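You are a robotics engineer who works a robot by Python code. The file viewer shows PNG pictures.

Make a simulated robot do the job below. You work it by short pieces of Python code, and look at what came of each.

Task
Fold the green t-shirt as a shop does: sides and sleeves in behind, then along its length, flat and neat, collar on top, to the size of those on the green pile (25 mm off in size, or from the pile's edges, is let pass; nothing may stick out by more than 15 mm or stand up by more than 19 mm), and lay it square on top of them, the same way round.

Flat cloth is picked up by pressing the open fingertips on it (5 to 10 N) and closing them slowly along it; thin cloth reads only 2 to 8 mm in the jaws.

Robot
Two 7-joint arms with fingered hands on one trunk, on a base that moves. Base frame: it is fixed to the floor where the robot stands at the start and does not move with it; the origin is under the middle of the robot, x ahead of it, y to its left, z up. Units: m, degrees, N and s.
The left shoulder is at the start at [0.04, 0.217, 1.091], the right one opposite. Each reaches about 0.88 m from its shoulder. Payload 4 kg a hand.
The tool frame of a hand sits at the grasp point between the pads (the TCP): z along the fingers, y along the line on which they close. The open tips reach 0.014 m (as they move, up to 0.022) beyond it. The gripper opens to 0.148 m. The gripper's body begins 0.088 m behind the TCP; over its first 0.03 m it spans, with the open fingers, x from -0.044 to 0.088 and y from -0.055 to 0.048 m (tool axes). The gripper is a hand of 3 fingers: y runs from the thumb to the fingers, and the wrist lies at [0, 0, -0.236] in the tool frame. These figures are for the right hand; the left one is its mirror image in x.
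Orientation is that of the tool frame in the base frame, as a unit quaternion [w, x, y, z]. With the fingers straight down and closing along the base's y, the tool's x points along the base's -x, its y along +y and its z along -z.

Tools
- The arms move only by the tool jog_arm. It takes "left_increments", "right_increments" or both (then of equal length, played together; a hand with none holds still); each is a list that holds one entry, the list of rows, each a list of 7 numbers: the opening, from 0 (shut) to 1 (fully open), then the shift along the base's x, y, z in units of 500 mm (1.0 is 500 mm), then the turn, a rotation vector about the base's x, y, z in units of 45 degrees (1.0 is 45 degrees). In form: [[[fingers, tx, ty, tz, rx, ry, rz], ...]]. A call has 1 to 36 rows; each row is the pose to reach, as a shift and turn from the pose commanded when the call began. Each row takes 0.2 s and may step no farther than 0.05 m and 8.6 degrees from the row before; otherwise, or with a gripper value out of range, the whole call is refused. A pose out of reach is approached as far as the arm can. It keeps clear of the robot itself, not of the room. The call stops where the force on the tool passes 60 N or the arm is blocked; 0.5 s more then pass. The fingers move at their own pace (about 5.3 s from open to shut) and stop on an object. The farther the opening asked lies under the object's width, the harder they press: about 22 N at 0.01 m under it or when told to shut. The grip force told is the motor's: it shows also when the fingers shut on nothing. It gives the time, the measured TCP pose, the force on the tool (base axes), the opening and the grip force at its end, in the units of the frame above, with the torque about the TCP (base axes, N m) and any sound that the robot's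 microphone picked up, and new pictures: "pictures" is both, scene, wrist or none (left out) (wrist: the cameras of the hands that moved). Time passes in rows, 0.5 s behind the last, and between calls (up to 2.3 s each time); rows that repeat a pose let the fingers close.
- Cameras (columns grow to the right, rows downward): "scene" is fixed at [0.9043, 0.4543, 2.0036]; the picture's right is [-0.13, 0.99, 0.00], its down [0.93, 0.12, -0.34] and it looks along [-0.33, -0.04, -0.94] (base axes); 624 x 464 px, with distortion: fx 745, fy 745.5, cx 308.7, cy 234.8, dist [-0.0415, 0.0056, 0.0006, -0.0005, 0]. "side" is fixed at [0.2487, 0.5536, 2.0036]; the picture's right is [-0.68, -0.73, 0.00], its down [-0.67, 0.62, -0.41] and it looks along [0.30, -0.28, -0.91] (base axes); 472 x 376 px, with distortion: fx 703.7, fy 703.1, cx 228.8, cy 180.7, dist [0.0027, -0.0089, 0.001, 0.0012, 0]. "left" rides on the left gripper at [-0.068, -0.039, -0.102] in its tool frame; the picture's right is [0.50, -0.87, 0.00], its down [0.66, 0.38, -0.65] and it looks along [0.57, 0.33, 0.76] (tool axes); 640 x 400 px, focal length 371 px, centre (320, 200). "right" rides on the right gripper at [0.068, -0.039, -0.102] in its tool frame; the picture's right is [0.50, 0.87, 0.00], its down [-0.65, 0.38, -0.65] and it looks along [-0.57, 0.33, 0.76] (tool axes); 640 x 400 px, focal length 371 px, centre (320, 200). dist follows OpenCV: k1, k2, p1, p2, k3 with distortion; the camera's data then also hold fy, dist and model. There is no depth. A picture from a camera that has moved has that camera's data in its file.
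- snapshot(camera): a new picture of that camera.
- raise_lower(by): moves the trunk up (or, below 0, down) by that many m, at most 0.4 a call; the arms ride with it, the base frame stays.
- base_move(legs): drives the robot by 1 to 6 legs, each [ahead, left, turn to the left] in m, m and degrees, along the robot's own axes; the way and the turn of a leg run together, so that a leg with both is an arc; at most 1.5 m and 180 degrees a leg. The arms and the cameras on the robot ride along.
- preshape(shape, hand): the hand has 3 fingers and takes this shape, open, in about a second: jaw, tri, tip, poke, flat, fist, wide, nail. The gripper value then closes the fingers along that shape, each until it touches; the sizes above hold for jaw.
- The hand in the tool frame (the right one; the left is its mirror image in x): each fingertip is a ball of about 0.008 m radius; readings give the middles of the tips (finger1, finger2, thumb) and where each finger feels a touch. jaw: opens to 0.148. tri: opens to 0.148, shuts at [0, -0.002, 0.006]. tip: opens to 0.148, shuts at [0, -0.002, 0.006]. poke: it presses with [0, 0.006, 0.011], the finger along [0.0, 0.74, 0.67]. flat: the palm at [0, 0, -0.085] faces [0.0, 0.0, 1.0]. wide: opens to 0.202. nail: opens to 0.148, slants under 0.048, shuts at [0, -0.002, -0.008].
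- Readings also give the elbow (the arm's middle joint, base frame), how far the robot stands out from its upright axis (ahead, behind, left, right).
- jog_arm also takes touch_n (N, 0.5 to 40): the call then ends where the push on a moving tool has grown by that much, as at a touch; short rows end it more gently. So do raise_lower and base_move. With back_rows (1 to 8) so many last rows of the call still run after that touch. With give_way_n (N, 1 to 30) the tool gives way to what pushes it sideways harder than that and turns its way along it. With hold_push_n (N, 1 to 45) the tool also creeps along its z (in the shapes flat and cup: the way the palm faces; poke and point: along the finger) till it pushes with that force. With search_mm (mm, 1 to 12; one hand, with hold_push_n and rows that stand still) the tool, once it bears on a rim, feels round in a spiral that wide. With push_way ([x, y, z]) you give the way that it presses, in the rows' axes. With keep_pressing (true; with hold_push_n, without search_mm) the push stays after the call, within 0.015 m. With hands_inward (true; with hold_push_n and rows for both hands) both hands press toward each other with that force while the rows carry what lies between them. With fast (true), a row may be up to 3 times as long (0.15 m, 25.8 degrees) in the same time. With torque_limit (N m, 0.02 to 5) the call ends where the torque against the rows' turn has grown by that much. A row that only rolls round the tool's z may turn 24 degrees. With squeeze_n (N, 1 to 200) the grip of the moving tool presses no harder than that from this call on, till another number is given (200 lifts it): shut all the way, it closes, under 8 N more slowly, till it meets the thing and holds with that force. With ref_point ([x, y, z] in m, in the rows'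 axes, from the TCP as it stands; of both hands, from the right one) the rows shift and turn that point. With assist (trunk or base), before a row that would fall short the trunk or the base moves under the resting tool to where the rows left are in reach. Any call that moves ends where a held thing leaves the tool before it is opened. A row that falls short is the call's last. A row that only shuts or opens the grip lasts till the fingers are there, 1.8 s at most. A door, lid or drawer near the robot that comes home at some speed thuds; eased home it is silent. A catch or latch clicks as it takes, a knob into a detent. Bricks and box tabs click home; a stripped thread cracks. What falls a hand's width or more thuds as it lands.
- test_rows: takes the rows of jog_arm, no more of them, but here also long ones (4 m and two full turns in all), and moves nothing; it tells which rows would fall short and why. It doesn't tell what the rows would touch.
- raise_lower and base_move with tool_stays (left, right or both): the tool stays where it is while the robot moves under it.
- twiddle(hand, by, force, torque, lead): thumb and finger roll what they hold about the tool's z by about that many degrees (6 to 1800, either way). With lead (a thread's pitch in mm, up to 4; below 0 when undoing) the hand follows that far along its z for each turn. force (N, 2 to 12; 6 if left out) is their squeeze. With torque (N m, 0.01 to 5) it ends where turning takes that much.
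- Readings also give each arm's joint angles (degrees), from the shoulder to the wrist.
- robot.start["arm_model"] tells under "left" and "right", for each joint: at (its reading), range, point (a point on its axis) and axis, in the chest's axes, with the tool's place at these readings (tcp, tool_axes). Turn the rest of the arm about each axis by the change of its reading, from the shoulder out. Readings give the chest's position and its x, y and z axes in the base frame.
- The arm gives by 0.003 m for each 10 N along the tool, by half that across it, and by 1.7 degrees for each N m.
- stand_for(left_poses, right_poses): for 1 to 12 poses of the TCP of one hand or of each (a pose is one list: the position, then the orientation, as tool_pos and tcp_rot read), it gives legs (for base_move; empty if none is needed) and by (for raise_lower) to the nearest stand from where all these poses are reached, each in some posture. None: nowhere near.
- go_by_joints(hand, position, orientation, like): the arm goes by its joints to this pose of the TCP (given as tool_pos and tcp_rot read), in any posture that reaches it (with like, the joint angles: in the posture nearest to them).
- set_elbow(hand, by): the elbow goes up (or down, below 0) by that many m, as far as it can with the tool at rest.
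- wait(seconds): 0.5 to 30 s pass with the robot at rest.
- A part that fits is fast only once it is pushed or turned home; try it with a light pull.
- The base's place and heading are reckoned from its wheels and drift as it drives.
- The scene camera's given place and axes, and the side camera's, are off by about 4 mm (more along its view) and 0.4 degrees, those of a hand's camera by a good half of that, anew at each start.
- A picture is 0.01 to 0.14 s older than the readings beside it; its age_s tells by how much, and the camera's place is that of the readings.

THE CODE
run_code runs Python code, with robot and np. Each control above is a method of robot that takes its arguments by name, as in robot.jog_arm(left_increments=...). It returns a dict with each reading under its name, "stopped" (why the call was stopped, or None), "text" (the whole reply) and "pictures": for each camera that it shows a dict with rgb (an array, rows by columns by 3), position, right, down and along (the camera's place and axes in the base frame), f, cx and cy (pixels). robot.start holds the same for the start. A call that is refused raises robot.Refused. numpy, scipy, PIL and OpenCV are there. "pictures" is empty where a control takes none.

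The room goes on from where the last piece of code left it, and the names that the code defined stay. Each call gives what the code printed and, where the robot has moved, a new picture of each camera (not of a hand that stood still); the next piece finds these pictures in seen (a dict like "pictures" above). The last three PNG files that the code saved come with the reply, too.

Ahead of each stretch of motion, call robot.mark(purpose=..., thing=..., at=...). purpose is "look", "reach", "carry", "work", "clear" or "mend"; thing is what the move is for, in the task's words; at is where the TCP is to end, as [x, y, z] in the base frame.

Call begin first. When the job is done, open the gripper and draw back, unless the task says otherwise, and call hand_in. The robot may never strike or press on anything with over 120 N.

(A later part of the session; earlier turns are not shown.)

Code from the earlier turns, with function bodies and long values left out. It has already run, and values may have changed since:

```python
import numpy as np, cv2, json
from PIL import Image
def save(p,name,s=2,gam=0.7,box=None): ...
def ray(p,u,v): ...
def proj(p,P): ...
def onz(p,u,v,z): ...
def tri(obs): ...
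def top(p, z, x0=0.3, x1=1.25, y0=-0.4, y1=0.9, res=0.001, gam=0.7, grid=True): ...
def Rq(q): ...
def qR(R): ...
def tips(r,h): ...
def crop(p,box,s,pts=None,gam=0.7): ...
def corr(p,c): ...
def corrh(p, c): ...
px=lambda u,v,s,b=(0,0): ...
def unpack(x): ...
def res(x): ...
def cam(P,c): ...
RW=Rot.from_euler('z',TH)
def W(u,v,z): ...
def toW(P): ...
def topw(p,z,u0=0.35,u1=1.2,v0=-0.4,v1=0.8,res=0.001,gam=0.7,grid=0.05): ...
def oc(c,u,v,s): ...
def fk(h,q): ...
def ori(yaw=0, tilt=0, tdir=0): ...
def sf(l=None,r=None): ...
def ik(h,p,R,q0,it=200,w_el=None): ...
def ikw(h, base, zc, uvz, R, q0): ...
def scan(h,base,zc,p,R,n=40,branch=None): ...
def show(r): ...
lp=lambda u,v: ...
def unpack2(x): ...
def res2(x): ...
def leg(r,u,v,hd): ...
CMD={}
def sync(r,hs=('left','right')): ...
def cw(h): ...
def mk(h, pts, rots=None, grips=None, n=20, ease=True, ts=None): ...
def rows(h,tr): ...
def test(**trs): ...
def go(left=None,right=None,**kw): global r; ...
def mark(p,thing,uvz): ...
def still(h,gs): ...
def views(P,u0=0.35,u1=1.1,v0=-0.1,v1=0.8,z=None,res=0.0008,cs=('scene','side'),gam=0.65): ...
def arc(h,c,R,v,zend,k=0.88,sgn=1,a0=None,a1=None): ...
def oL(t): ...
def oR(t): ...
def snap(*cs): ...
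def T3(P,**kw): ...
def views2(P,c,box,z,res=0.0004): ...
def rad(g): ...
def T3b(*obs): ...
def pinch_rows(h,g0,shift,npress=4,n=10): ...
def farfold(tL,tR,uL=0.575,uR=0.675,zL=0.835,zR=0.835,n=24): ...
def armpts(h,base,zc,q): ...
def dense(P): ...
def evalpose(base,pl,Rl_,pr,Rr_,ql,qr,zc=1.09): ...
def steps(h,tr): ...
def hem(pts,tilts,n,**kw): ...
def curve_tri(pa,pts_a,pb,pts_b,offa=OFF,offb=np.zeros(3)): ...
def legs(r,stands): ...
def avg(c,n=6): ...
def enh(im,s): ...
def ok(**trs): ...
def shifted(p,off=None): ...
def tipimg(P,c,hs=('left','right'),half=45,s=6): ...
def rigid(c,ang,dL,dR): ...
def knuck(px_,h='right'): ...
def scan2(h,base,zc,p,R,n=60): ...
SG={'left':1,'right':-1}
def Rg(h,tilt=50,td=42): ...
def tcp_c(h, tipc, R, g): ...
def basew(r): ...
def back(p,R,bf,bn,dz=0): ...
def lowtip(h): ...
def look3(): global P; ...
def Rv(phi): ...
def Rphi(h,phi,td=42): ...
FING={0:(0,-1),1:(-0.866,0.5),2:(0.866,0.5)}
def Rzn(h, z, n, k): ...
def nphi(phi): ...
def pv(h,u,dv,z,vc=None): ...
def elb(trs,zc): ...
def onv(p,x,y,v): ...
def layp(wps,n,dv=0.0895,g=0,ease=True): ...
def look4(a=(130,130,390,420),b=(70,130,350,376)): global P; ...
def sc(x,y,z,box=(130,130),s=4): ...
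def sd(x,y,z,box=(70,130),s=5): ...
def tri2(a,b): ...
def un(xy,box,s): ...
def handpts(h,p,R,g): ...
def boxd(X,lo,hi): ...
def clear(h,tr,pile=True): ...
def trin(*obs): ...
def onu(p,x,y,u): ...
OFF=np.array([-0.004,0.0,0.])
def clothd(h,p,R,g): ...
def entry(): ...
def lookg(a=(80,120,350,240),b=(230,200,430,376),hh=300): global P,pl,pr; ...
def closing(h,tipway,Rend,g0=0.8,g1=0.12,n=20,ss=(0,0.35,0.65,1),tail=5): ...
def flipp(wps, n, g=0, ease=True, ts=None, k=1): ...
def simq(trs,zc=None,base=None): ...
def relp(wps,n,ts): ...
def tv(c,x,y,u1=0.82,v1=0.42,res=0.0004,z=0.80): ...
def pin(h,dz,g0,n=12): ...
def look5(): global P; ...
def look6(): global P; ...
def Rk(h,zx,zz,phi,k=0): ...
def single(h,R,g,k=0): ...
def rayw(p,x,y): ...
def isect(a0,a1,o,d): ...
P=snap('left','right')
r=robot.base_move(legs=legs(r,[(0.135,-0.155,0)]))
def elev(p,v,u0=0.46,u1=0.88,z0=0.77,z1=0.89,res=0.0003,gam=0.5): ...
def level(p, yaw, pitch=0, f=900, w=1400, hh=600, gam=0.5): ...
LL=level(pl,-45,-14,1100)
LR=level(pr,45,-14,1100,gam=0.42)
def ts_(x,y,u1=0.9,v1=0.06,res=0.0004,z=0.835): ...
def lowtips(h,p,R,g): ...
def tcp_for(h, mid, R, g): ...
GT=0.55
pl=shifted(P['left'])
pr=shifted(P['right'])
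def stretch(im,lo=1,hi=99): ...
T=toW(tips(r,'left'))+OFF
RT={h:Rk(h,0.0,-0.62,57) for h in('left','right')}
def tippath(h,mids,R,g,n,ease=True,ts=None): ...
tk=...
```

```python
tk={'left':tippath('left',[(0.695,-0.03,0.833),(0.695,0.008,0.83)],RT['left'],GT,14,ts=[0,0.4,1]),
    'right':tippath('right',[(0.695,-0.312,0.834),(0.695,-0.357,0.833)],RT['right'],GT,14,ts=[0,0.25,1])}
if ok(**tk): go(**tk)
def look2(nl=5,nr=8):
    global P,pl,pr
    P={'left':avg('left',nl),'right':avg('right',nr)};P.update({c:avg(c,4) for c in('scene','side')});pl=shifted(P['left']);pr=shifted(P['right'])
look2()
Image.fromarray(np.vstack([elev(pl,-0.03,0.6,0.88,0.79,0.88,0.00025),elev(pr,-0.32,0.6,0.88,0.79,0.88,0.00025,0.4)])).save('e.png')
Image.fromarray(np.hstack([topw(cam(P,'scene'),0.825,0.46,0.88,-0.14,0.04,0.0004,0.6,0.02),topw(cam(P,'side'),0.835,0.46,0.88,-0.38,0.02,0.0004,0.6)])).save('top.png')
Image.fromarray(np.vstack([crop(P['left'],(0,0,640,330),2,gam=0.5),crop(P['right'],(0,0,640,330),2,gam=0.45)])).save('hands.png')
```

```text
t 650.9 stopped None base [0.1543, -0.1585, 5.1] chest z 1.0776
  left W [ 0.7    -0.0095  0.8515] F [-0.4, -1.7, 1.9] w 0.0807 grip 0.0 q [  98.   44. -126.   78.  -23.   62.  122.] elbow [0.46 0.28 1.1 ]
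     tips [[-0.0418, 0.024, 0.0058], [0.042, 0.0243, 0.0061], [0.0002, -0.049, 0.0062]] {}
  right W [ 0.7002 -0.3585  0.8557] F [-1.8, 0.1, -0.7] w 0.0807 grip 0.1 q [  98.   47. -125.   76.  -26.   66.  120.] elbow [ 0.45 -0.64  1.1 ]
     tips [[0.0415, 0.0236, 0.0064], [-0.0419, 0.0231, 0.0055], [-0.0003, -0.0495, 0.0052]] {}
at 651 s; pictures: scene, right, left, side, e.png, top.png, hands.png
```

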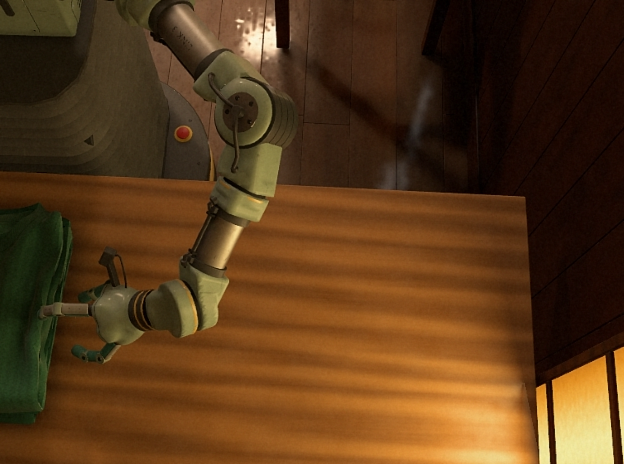

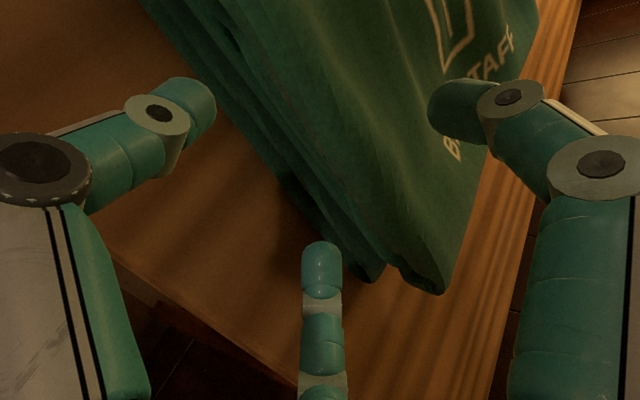

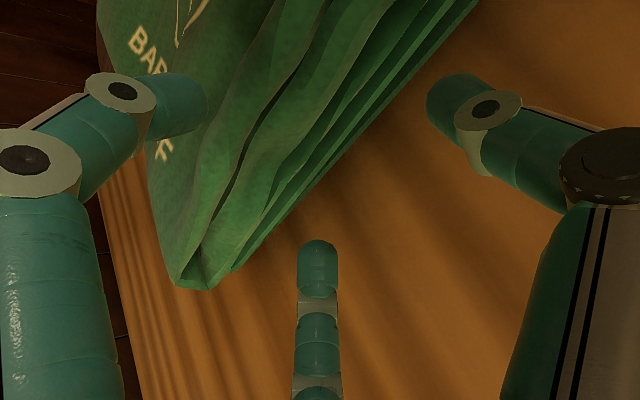

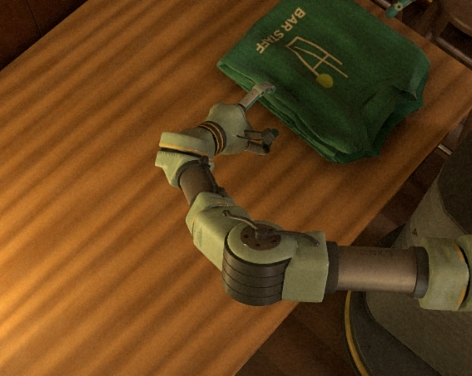

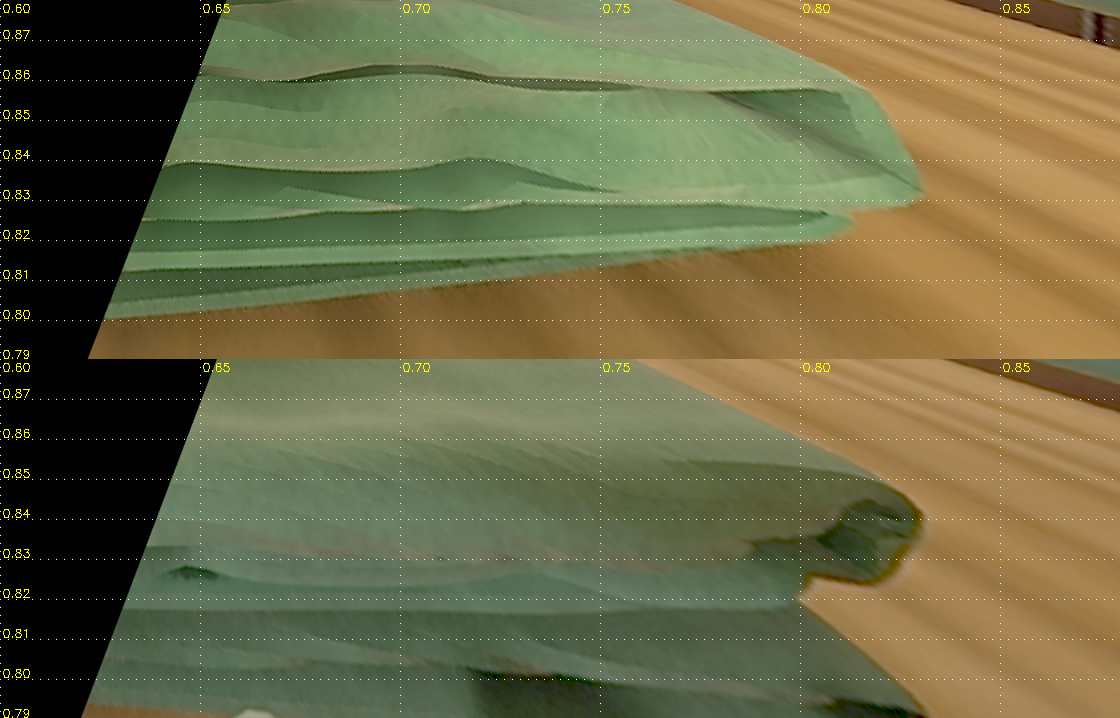

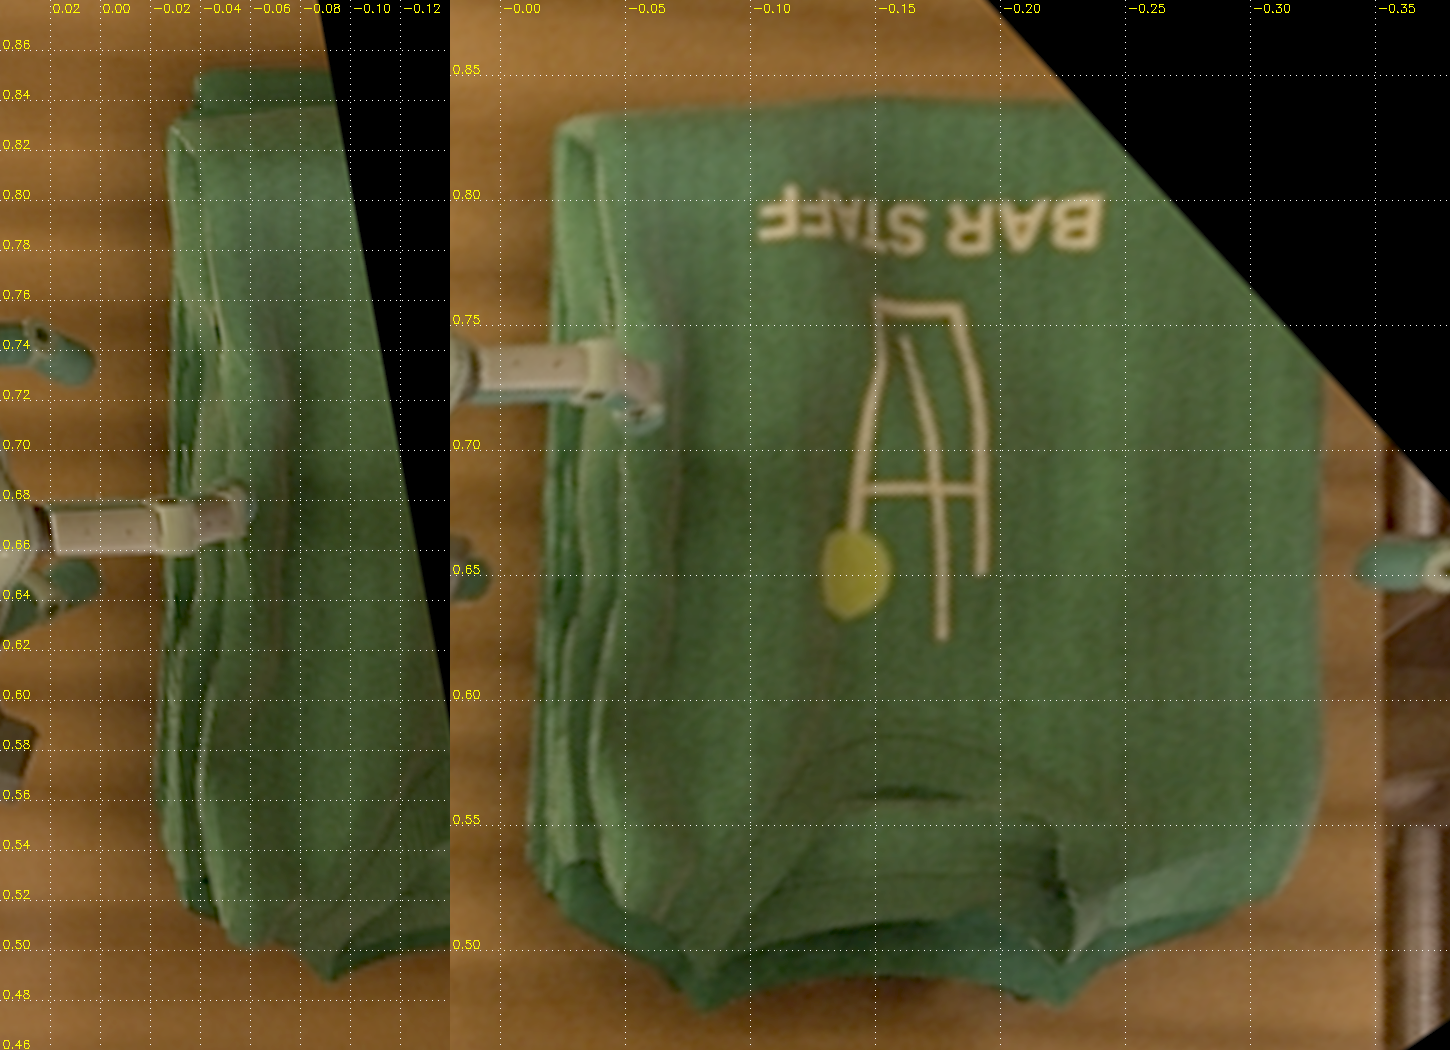

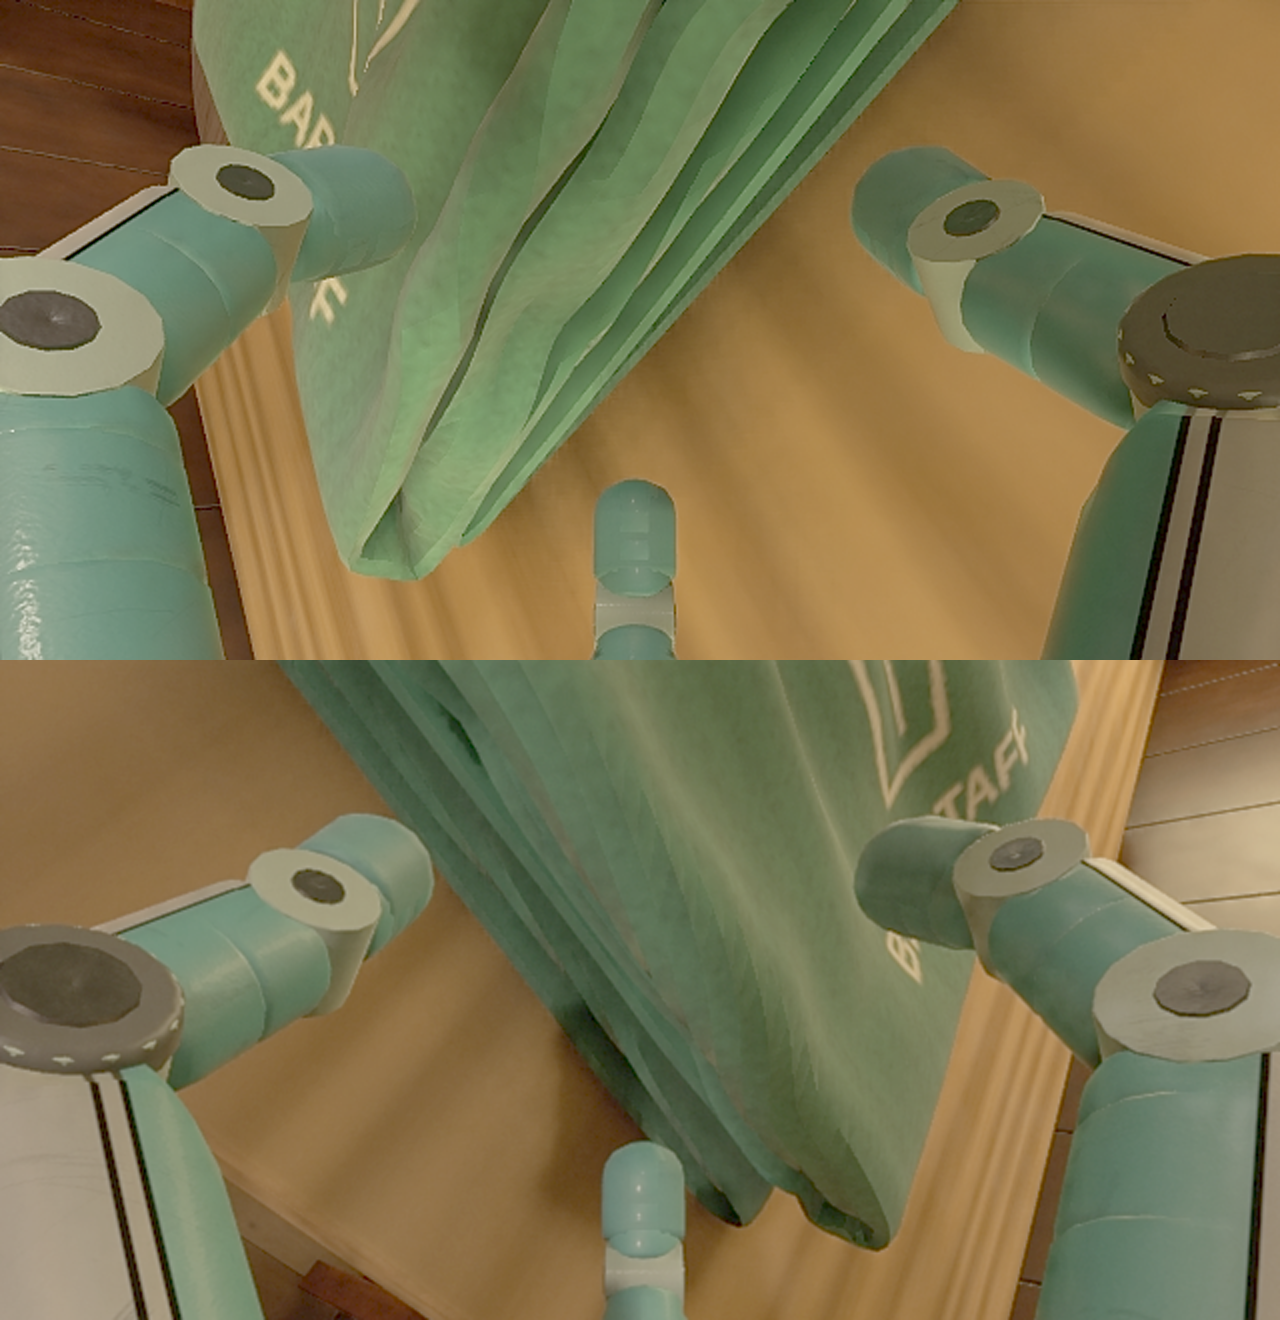

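```python
RF={h:Rk(h,0.0,-0.07,60) for h in('left','right')}
for h in RF: print(lowtips(h,np.zeros(3),RF[h],GT).round(4).tolist())
RM={h:Rk(h,0.0,-0.35,58.5) for h in RF}
RF={h:Rk(h,0.0,-0.07,59.7) for h in('left','right')}
tk={'left':tippath('left',[(0.695,0.0,0.862),(0.695,-0.05,0.882),(0.695,-0.092,0.874)],[Rk('left',0,-0.48,58),Rk('left',0,-0.22,59),RF['left']],GT,12),
    'right':tippath('right',[(0.695,-0.352,0.862),(0.695,-0.31,0.882),(0.695,-0.268,0.874)],[Rk('right',0,-0.48,58),Rk('right',0,-0.22,59),RF['right']],GT,12)}
print([steps(h,tk[h]) for h in tk],[clear(h,tk[h]) for h in tk]);simq(tk)
mark('work','press the green t-shirt flat',tk['left'][-1][0]-[0,0,0.035])
if ok(**tk): go(**tk)
look2(3,5)
LL=level(pl,-55,-30,900,1400,700);LR=level(pr,55,-30,900,1400,700,gam=0.42)
Image.fromarray(np.vstack([LL['im'],LR['im']])).save('level.png')
print(toW(pl['position']),toW(pr['position']))
```

```text
[[0.0421, -0.0043, -0.0248], [-0.0422, -0.0043, -0.0247], [0.0001, -0.0094, 0.0482]]
[[0.0421, 0.0043, -0.0248], [-0.0422, 0.0043, -0.0247], [0.0001, 0.0094, 0.0482]]
[(np.float64(0.0154), np.float64(3.62)), (np.float64(0.014), np.float64(3.87))] [(0.0383, 0, 'thumb'), (0.0387, 0, 'thumb')]
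left min [  82.   40. -125.   75.  -23.   64.  105.] max [  98.   45. -108.   76.   -6.   68.  120.] end [  82.   40. -108.   75.   -6.   66.  105.] err 0.0002 elbow v [0.269 0.295]
right min [  82.   44. -124.   73.  -26.   68.  104.] max [  98.   48. -109.   74.   -9.   73.  119.] end [  82.   44. -109.   73.   -9.   72.  104.] err 0.0002 elbow v [-0.631 -0.609]
t 653.9 stopped None base [0.1543, -0.1585, 5.1] chest z 1.0776
  left W [ 0.6997 -0.0975  0.8967] F [0.0, -3.0, 1.4] w 0.0807 grip 0.0 q [  82.   41. -108.   76.   -6.   65.  106.] elbow [0.47 0.26 1.03]
     tips [[-0.0418, 0.024, 0.0058], [0.042, 0.0243, 0.0061], [0.0002, -0.049, 0.0062]] {}
  right W [ 0.6996 -0.2813  0.8972] F [-1.5, -1.3, 0.9] w 0.0811 grip 0.0 q [  82.   44. -108.   75.   -9.   70.  104.] elbow [ 0.46 -0.62  1.03]
     tips [[0.0415, 0.0236, 0.0064], [-0.0419, 0.0231, 0.0055], [-0.0003, -0.0495, 0.0052]] {}
[0.6265 0.0118 0.944 ] [ 0.6263 -0.37    0.9427]
at 654 s; pictures: scene, right, left, side, level.png
```

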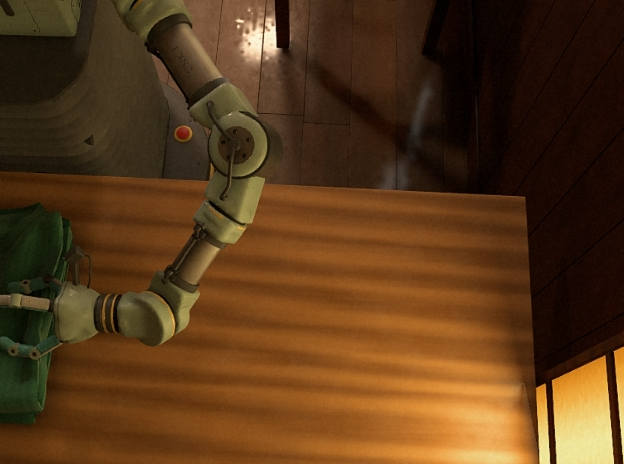

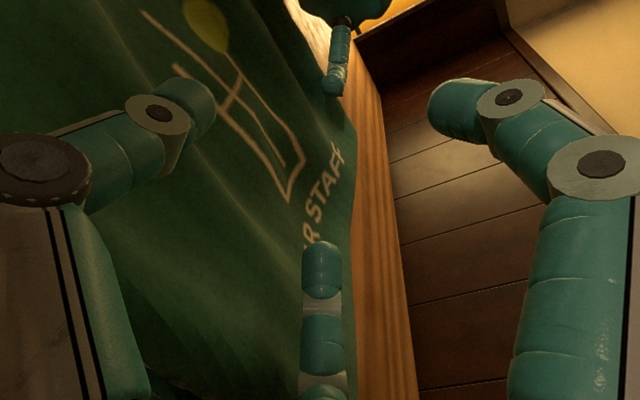

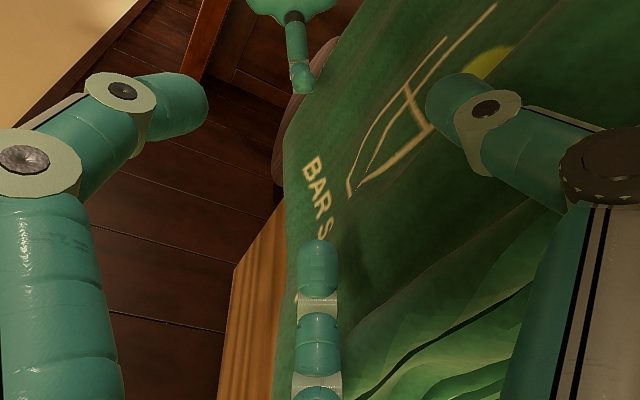

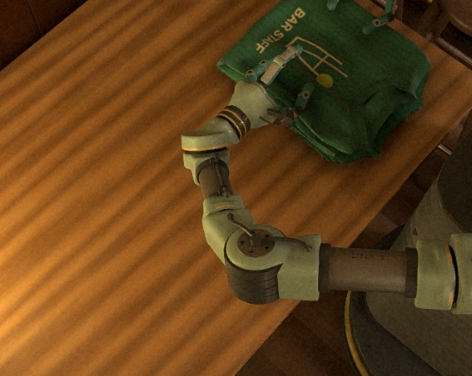

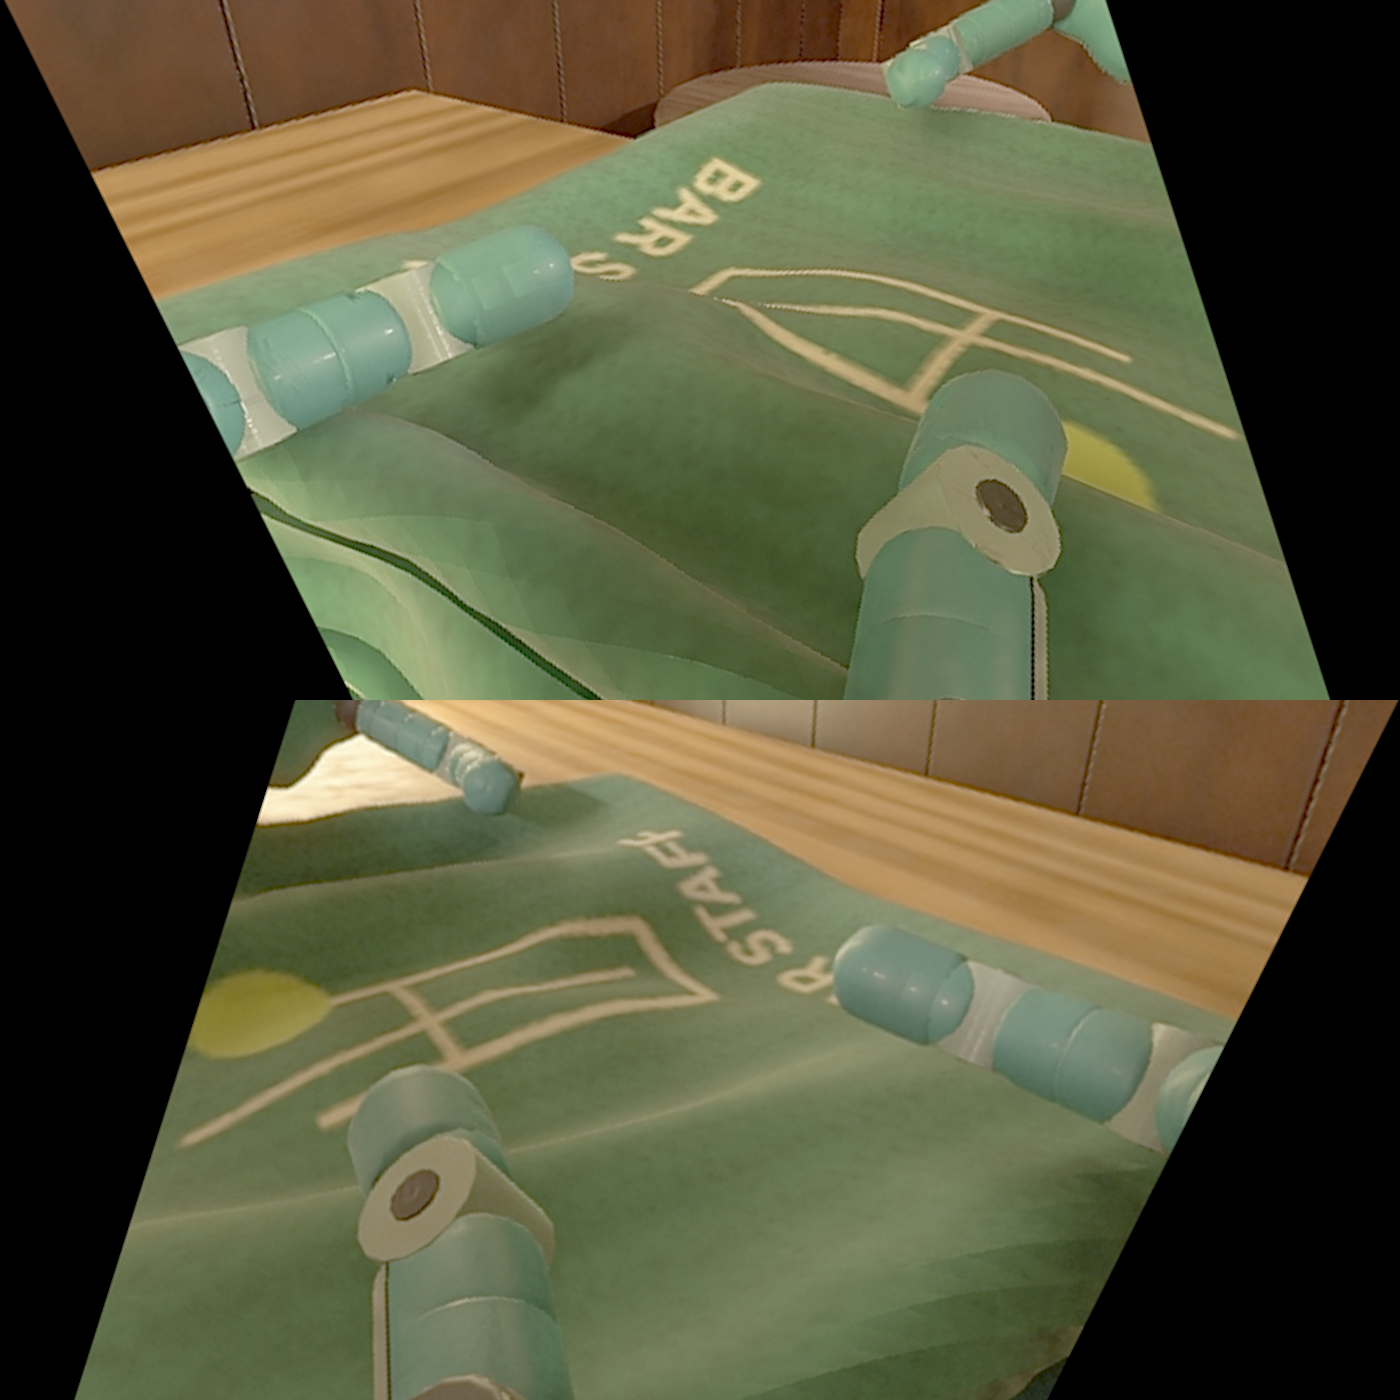

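```python
def lowm(h):
    T=toW(tips(r,h))+OFF;T=T[np.argsort(T[:,2])];return T[:2].round(4).tolist()
tk={'left':tippath('left',[(0.695,-0.094,0.833)],RF['left'],GT,10,ease=False),
    'right':tippath('right',[(0.695,-0.263,0.833)],RF['right'],GT,10,ease=False)}
if ok(**tk): go(**tk,touch_n=10)
for h in tk: print(h,lowm(h))
look2(3,5)
LL=level(pl,-55,-30,900,1400,700);LR=level(pr,55,-30,900,1400,700,gam=0.42)
Image.fromarray(np.vstack([LL['im'],LR['im']])).save('level.png')
def tops(): Image.fromarray(np.hstack([topw(cam(P,'scene'),0.825,0.46,0.88,-0.14,0.04,0.0004,0.6,0.02),topw(cam(P,'side'),0.835,0.46,0.88,-0.38,0.02,0.0004,0.6)])).save('top.png')
tops()
```

```text
t 656.8 stopped stopped in row 10 (left hand): the force on the tool changed by as much as was asked; the commanded pose now lies on the row's line, as far along as the tool got base [0.1543, -0.1586, 5.1] chest z 1.0776
  left W [ 0.6999 -0.0991  0.8653] F [-1.1, -2.9, 7.7] w 0.0803 grip 0.2 q [  78.   39. -107.   73.   -7.   67.  103.] elbow [0.48 0.25 1.01]
     tips [[-0.0418, 0.024, 0.0058], [0.0418, 0.0233, 0.0059], [-0.0001, -0.0482, 0.0065]] {}
  right W [ 0.7    -0.2777  0.8651] F [-1.9, -2.2, 5.9] w 0.08 grip 0.1 q [  79.   42. -109.   71.   -8.   72.  100.] elbow [ 0.47 -0.61  1.01]
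     tips [[0.0415, 0.0236, 0.0064], [-0.0407, 0.0244, 0.0066], [-0.0014, -0.0478, 0.0064]] {}
left [[0.7366, -0.0936, 0.8406], [0.6538, -0.0943, 0.8406]]
right [[0.655, -0.2634, 0.8393], [0.7372, -0.2634, 0.842]]
at 657 s; pictures: scene, right, left, side, level.png, top.png
```

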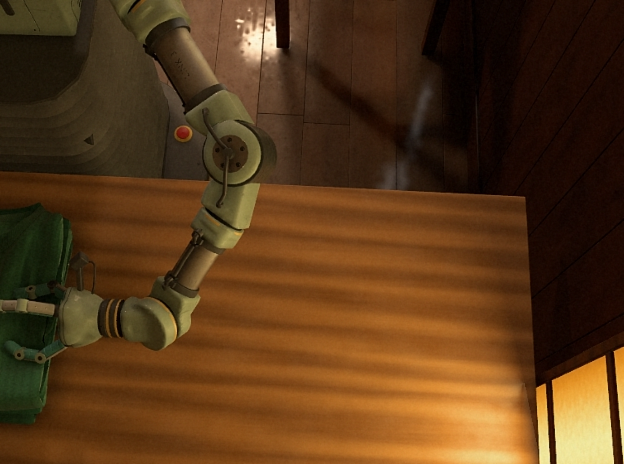

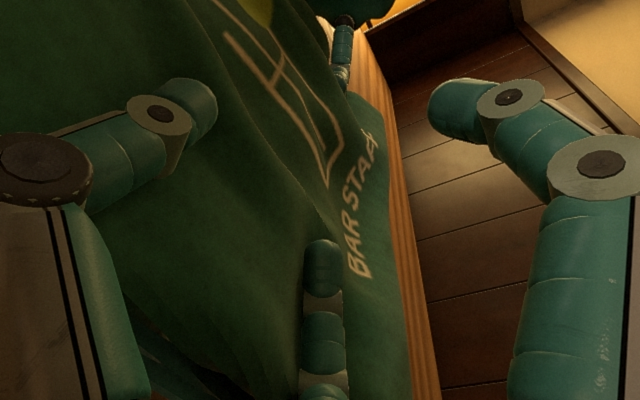

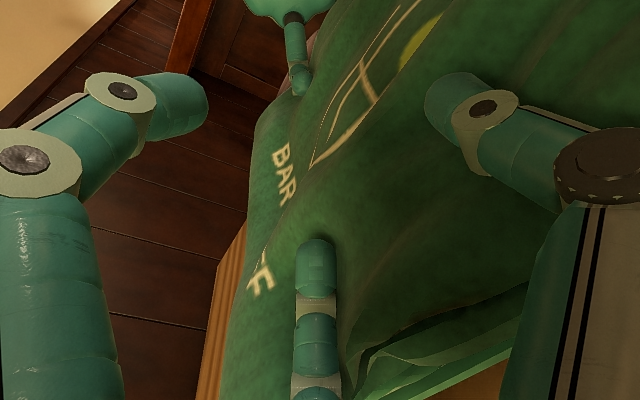

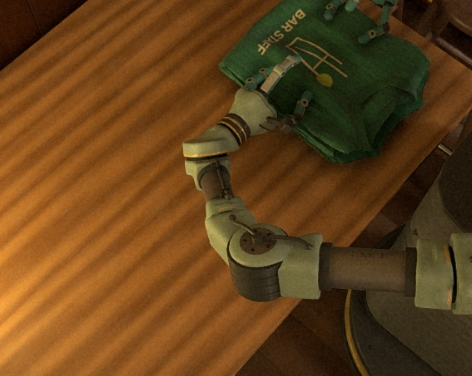

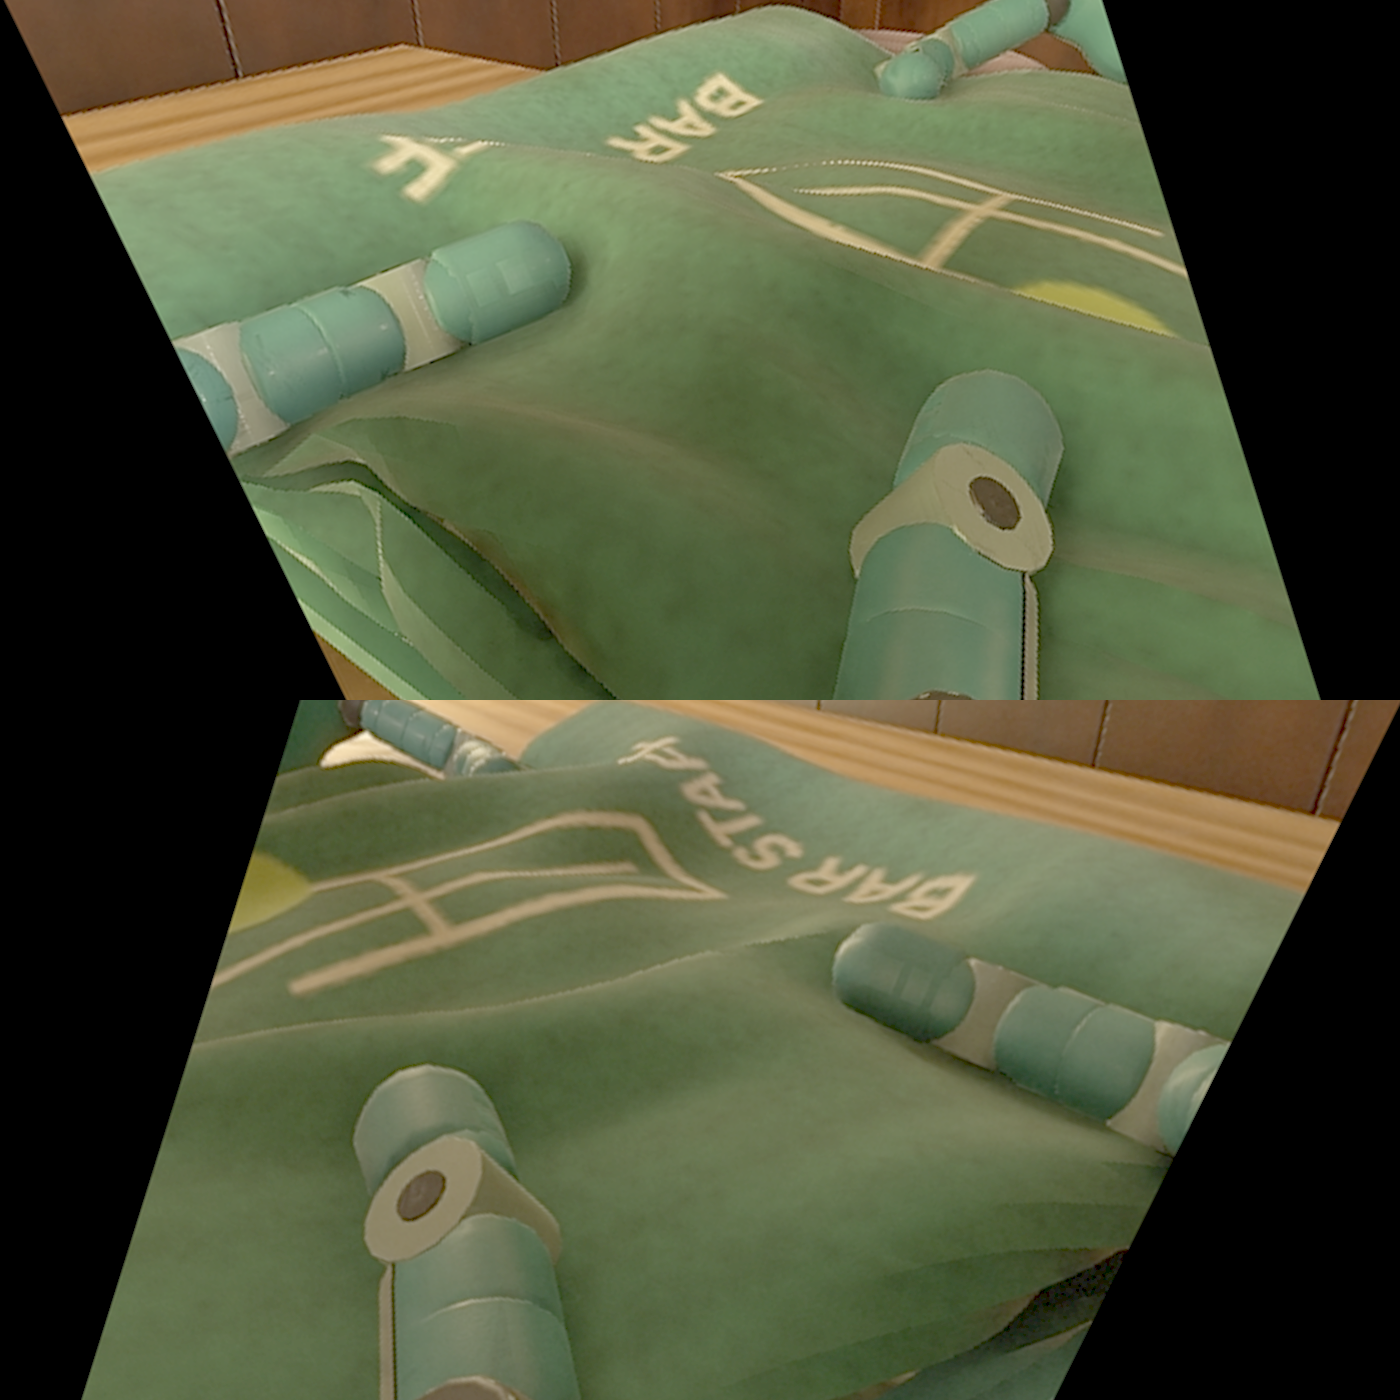

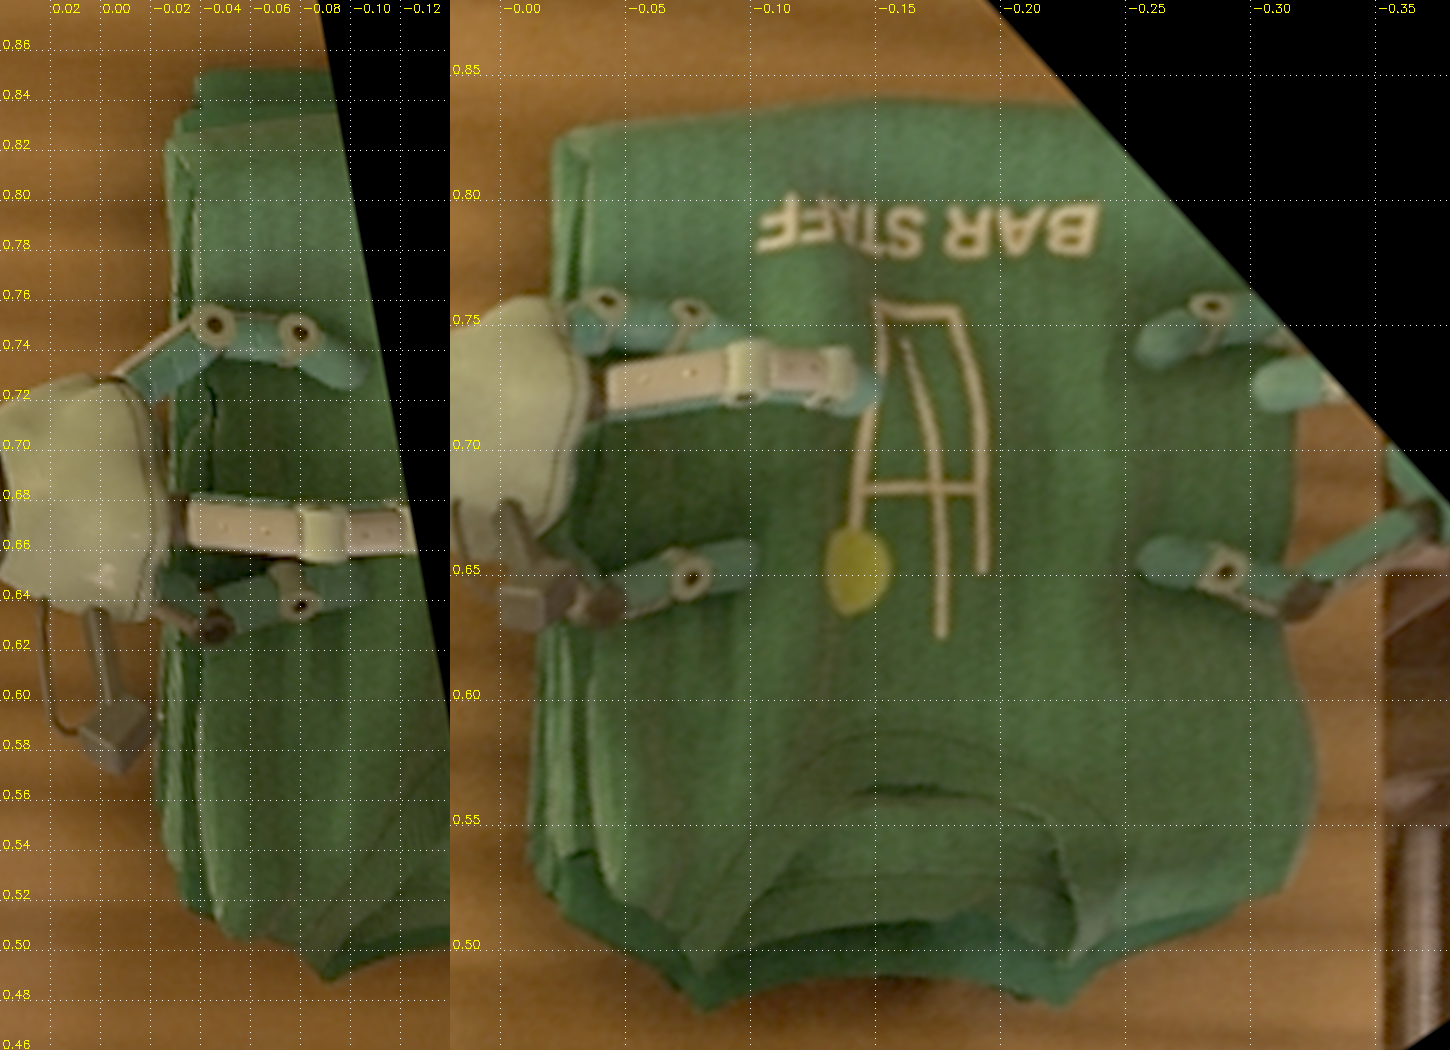

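```python
sync(r)
for h in('left','right'): CMD[h][2]=GT
G2=0.66
R2={h:Rk(h,0.12,-0.05,60) for h in('left','right')}
def curmid(h): return lowtips(h,cw(h),CMD[h][1],CMD[h][2])[:2].mean(0)
tk={}
for h,v in(('left',-0.1),('right',-0.255)):
    m=curmid(h)
    tk[h]=tippath(h,[m+[0.002,0,0.03],(0.735,(m[1]+v)/2,0.885),(0.771,v,0.882)],[CMD[h][1],Rk(h,0.06,-0.06,60),R2[h]],[GT,0.6,G2],12)
    print(h,lowtips(h,*tk[h][-1]).round(4).tolist())
print([steps(h,tk[h]) for h in tk],[clear(h,tk[h]) for h in tk]);simq(tk)
if ok(**tk): go(**tk)
look2(3,5)
LL=level(pl,-55,-30,900,1400,700);LR=level(pr,55,-30,900,1400,700,gam=0.42)
Image.fromarray(np.vstack([LL['im'],LR['im']])).save('level.png');tops()
```

```text
left [[0.7221, -0.1058, 0.8817], [0.8199, -0.0942, 0.8823], [0.7709, -0.1043, 0.9672]]
right [[0.7221, -0.2492, 0.8817], [0.8199, -0.2608, 0.8823], [0.7709, -0.2507, 0.9672]]
[(np.float64(0.0141), np.float64(1.02)), (np.float64(0.0141), np.float64(0.99))] [(0.0205, 0, 'thumb'), (0.0202, 0, 'thumb')]
left min [  78.   32. -107.   59.   -7.   65.  103.] max [  82.   40. -105.   74.   -4.   68.  108.] end [  81.   32. -105.   59.   -4.   68.  108.] err 0.0002 elbow v [0.226 0.266]
right min [  79.   35. -109.   57.   -8.   70.  100.] max [  83.   43. -108.   73.   -5.   73.  106.] end [  82.   35. -108.   57.   -5.   73.  106.] err 0.0002 elbow v [-0.605 -0.564]
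t 659.9 stopped None base [0.1543, -0.1585, 5.1] chest z 1.0776
  left W [ 0.7745 -0.1053  0.9083] F [-0.2, -2.1, 1.7] w 0.0971 grip 0.0 q [  81.   34. -104.   61.   -4.   67.  108.] elbow [0.5  0.22 1.02]
     tips [[-0.049, 0.028, 0.0061], [0.0496, 0.0283, 0.0061], [-0.0003, -0.0569, 0.0063]] {}
  right W [ 0.7741 -0.2687  0.9086] F [-2.5, -0.9, 0.7] w 0.0971 grip 0.0 q [  82.   36. -107.   60.   -5.   71.  106.] elbow [ 0.49 -0.58  1.02]
     tips [[0.0494, 0.0285, 0.0059], [-0.0484, 0.0279, 0.0053], [0.0005, -0.0572, 0.006]] {}
at 660 s; pictures: scene, right, left, side, level.png, top.png
```

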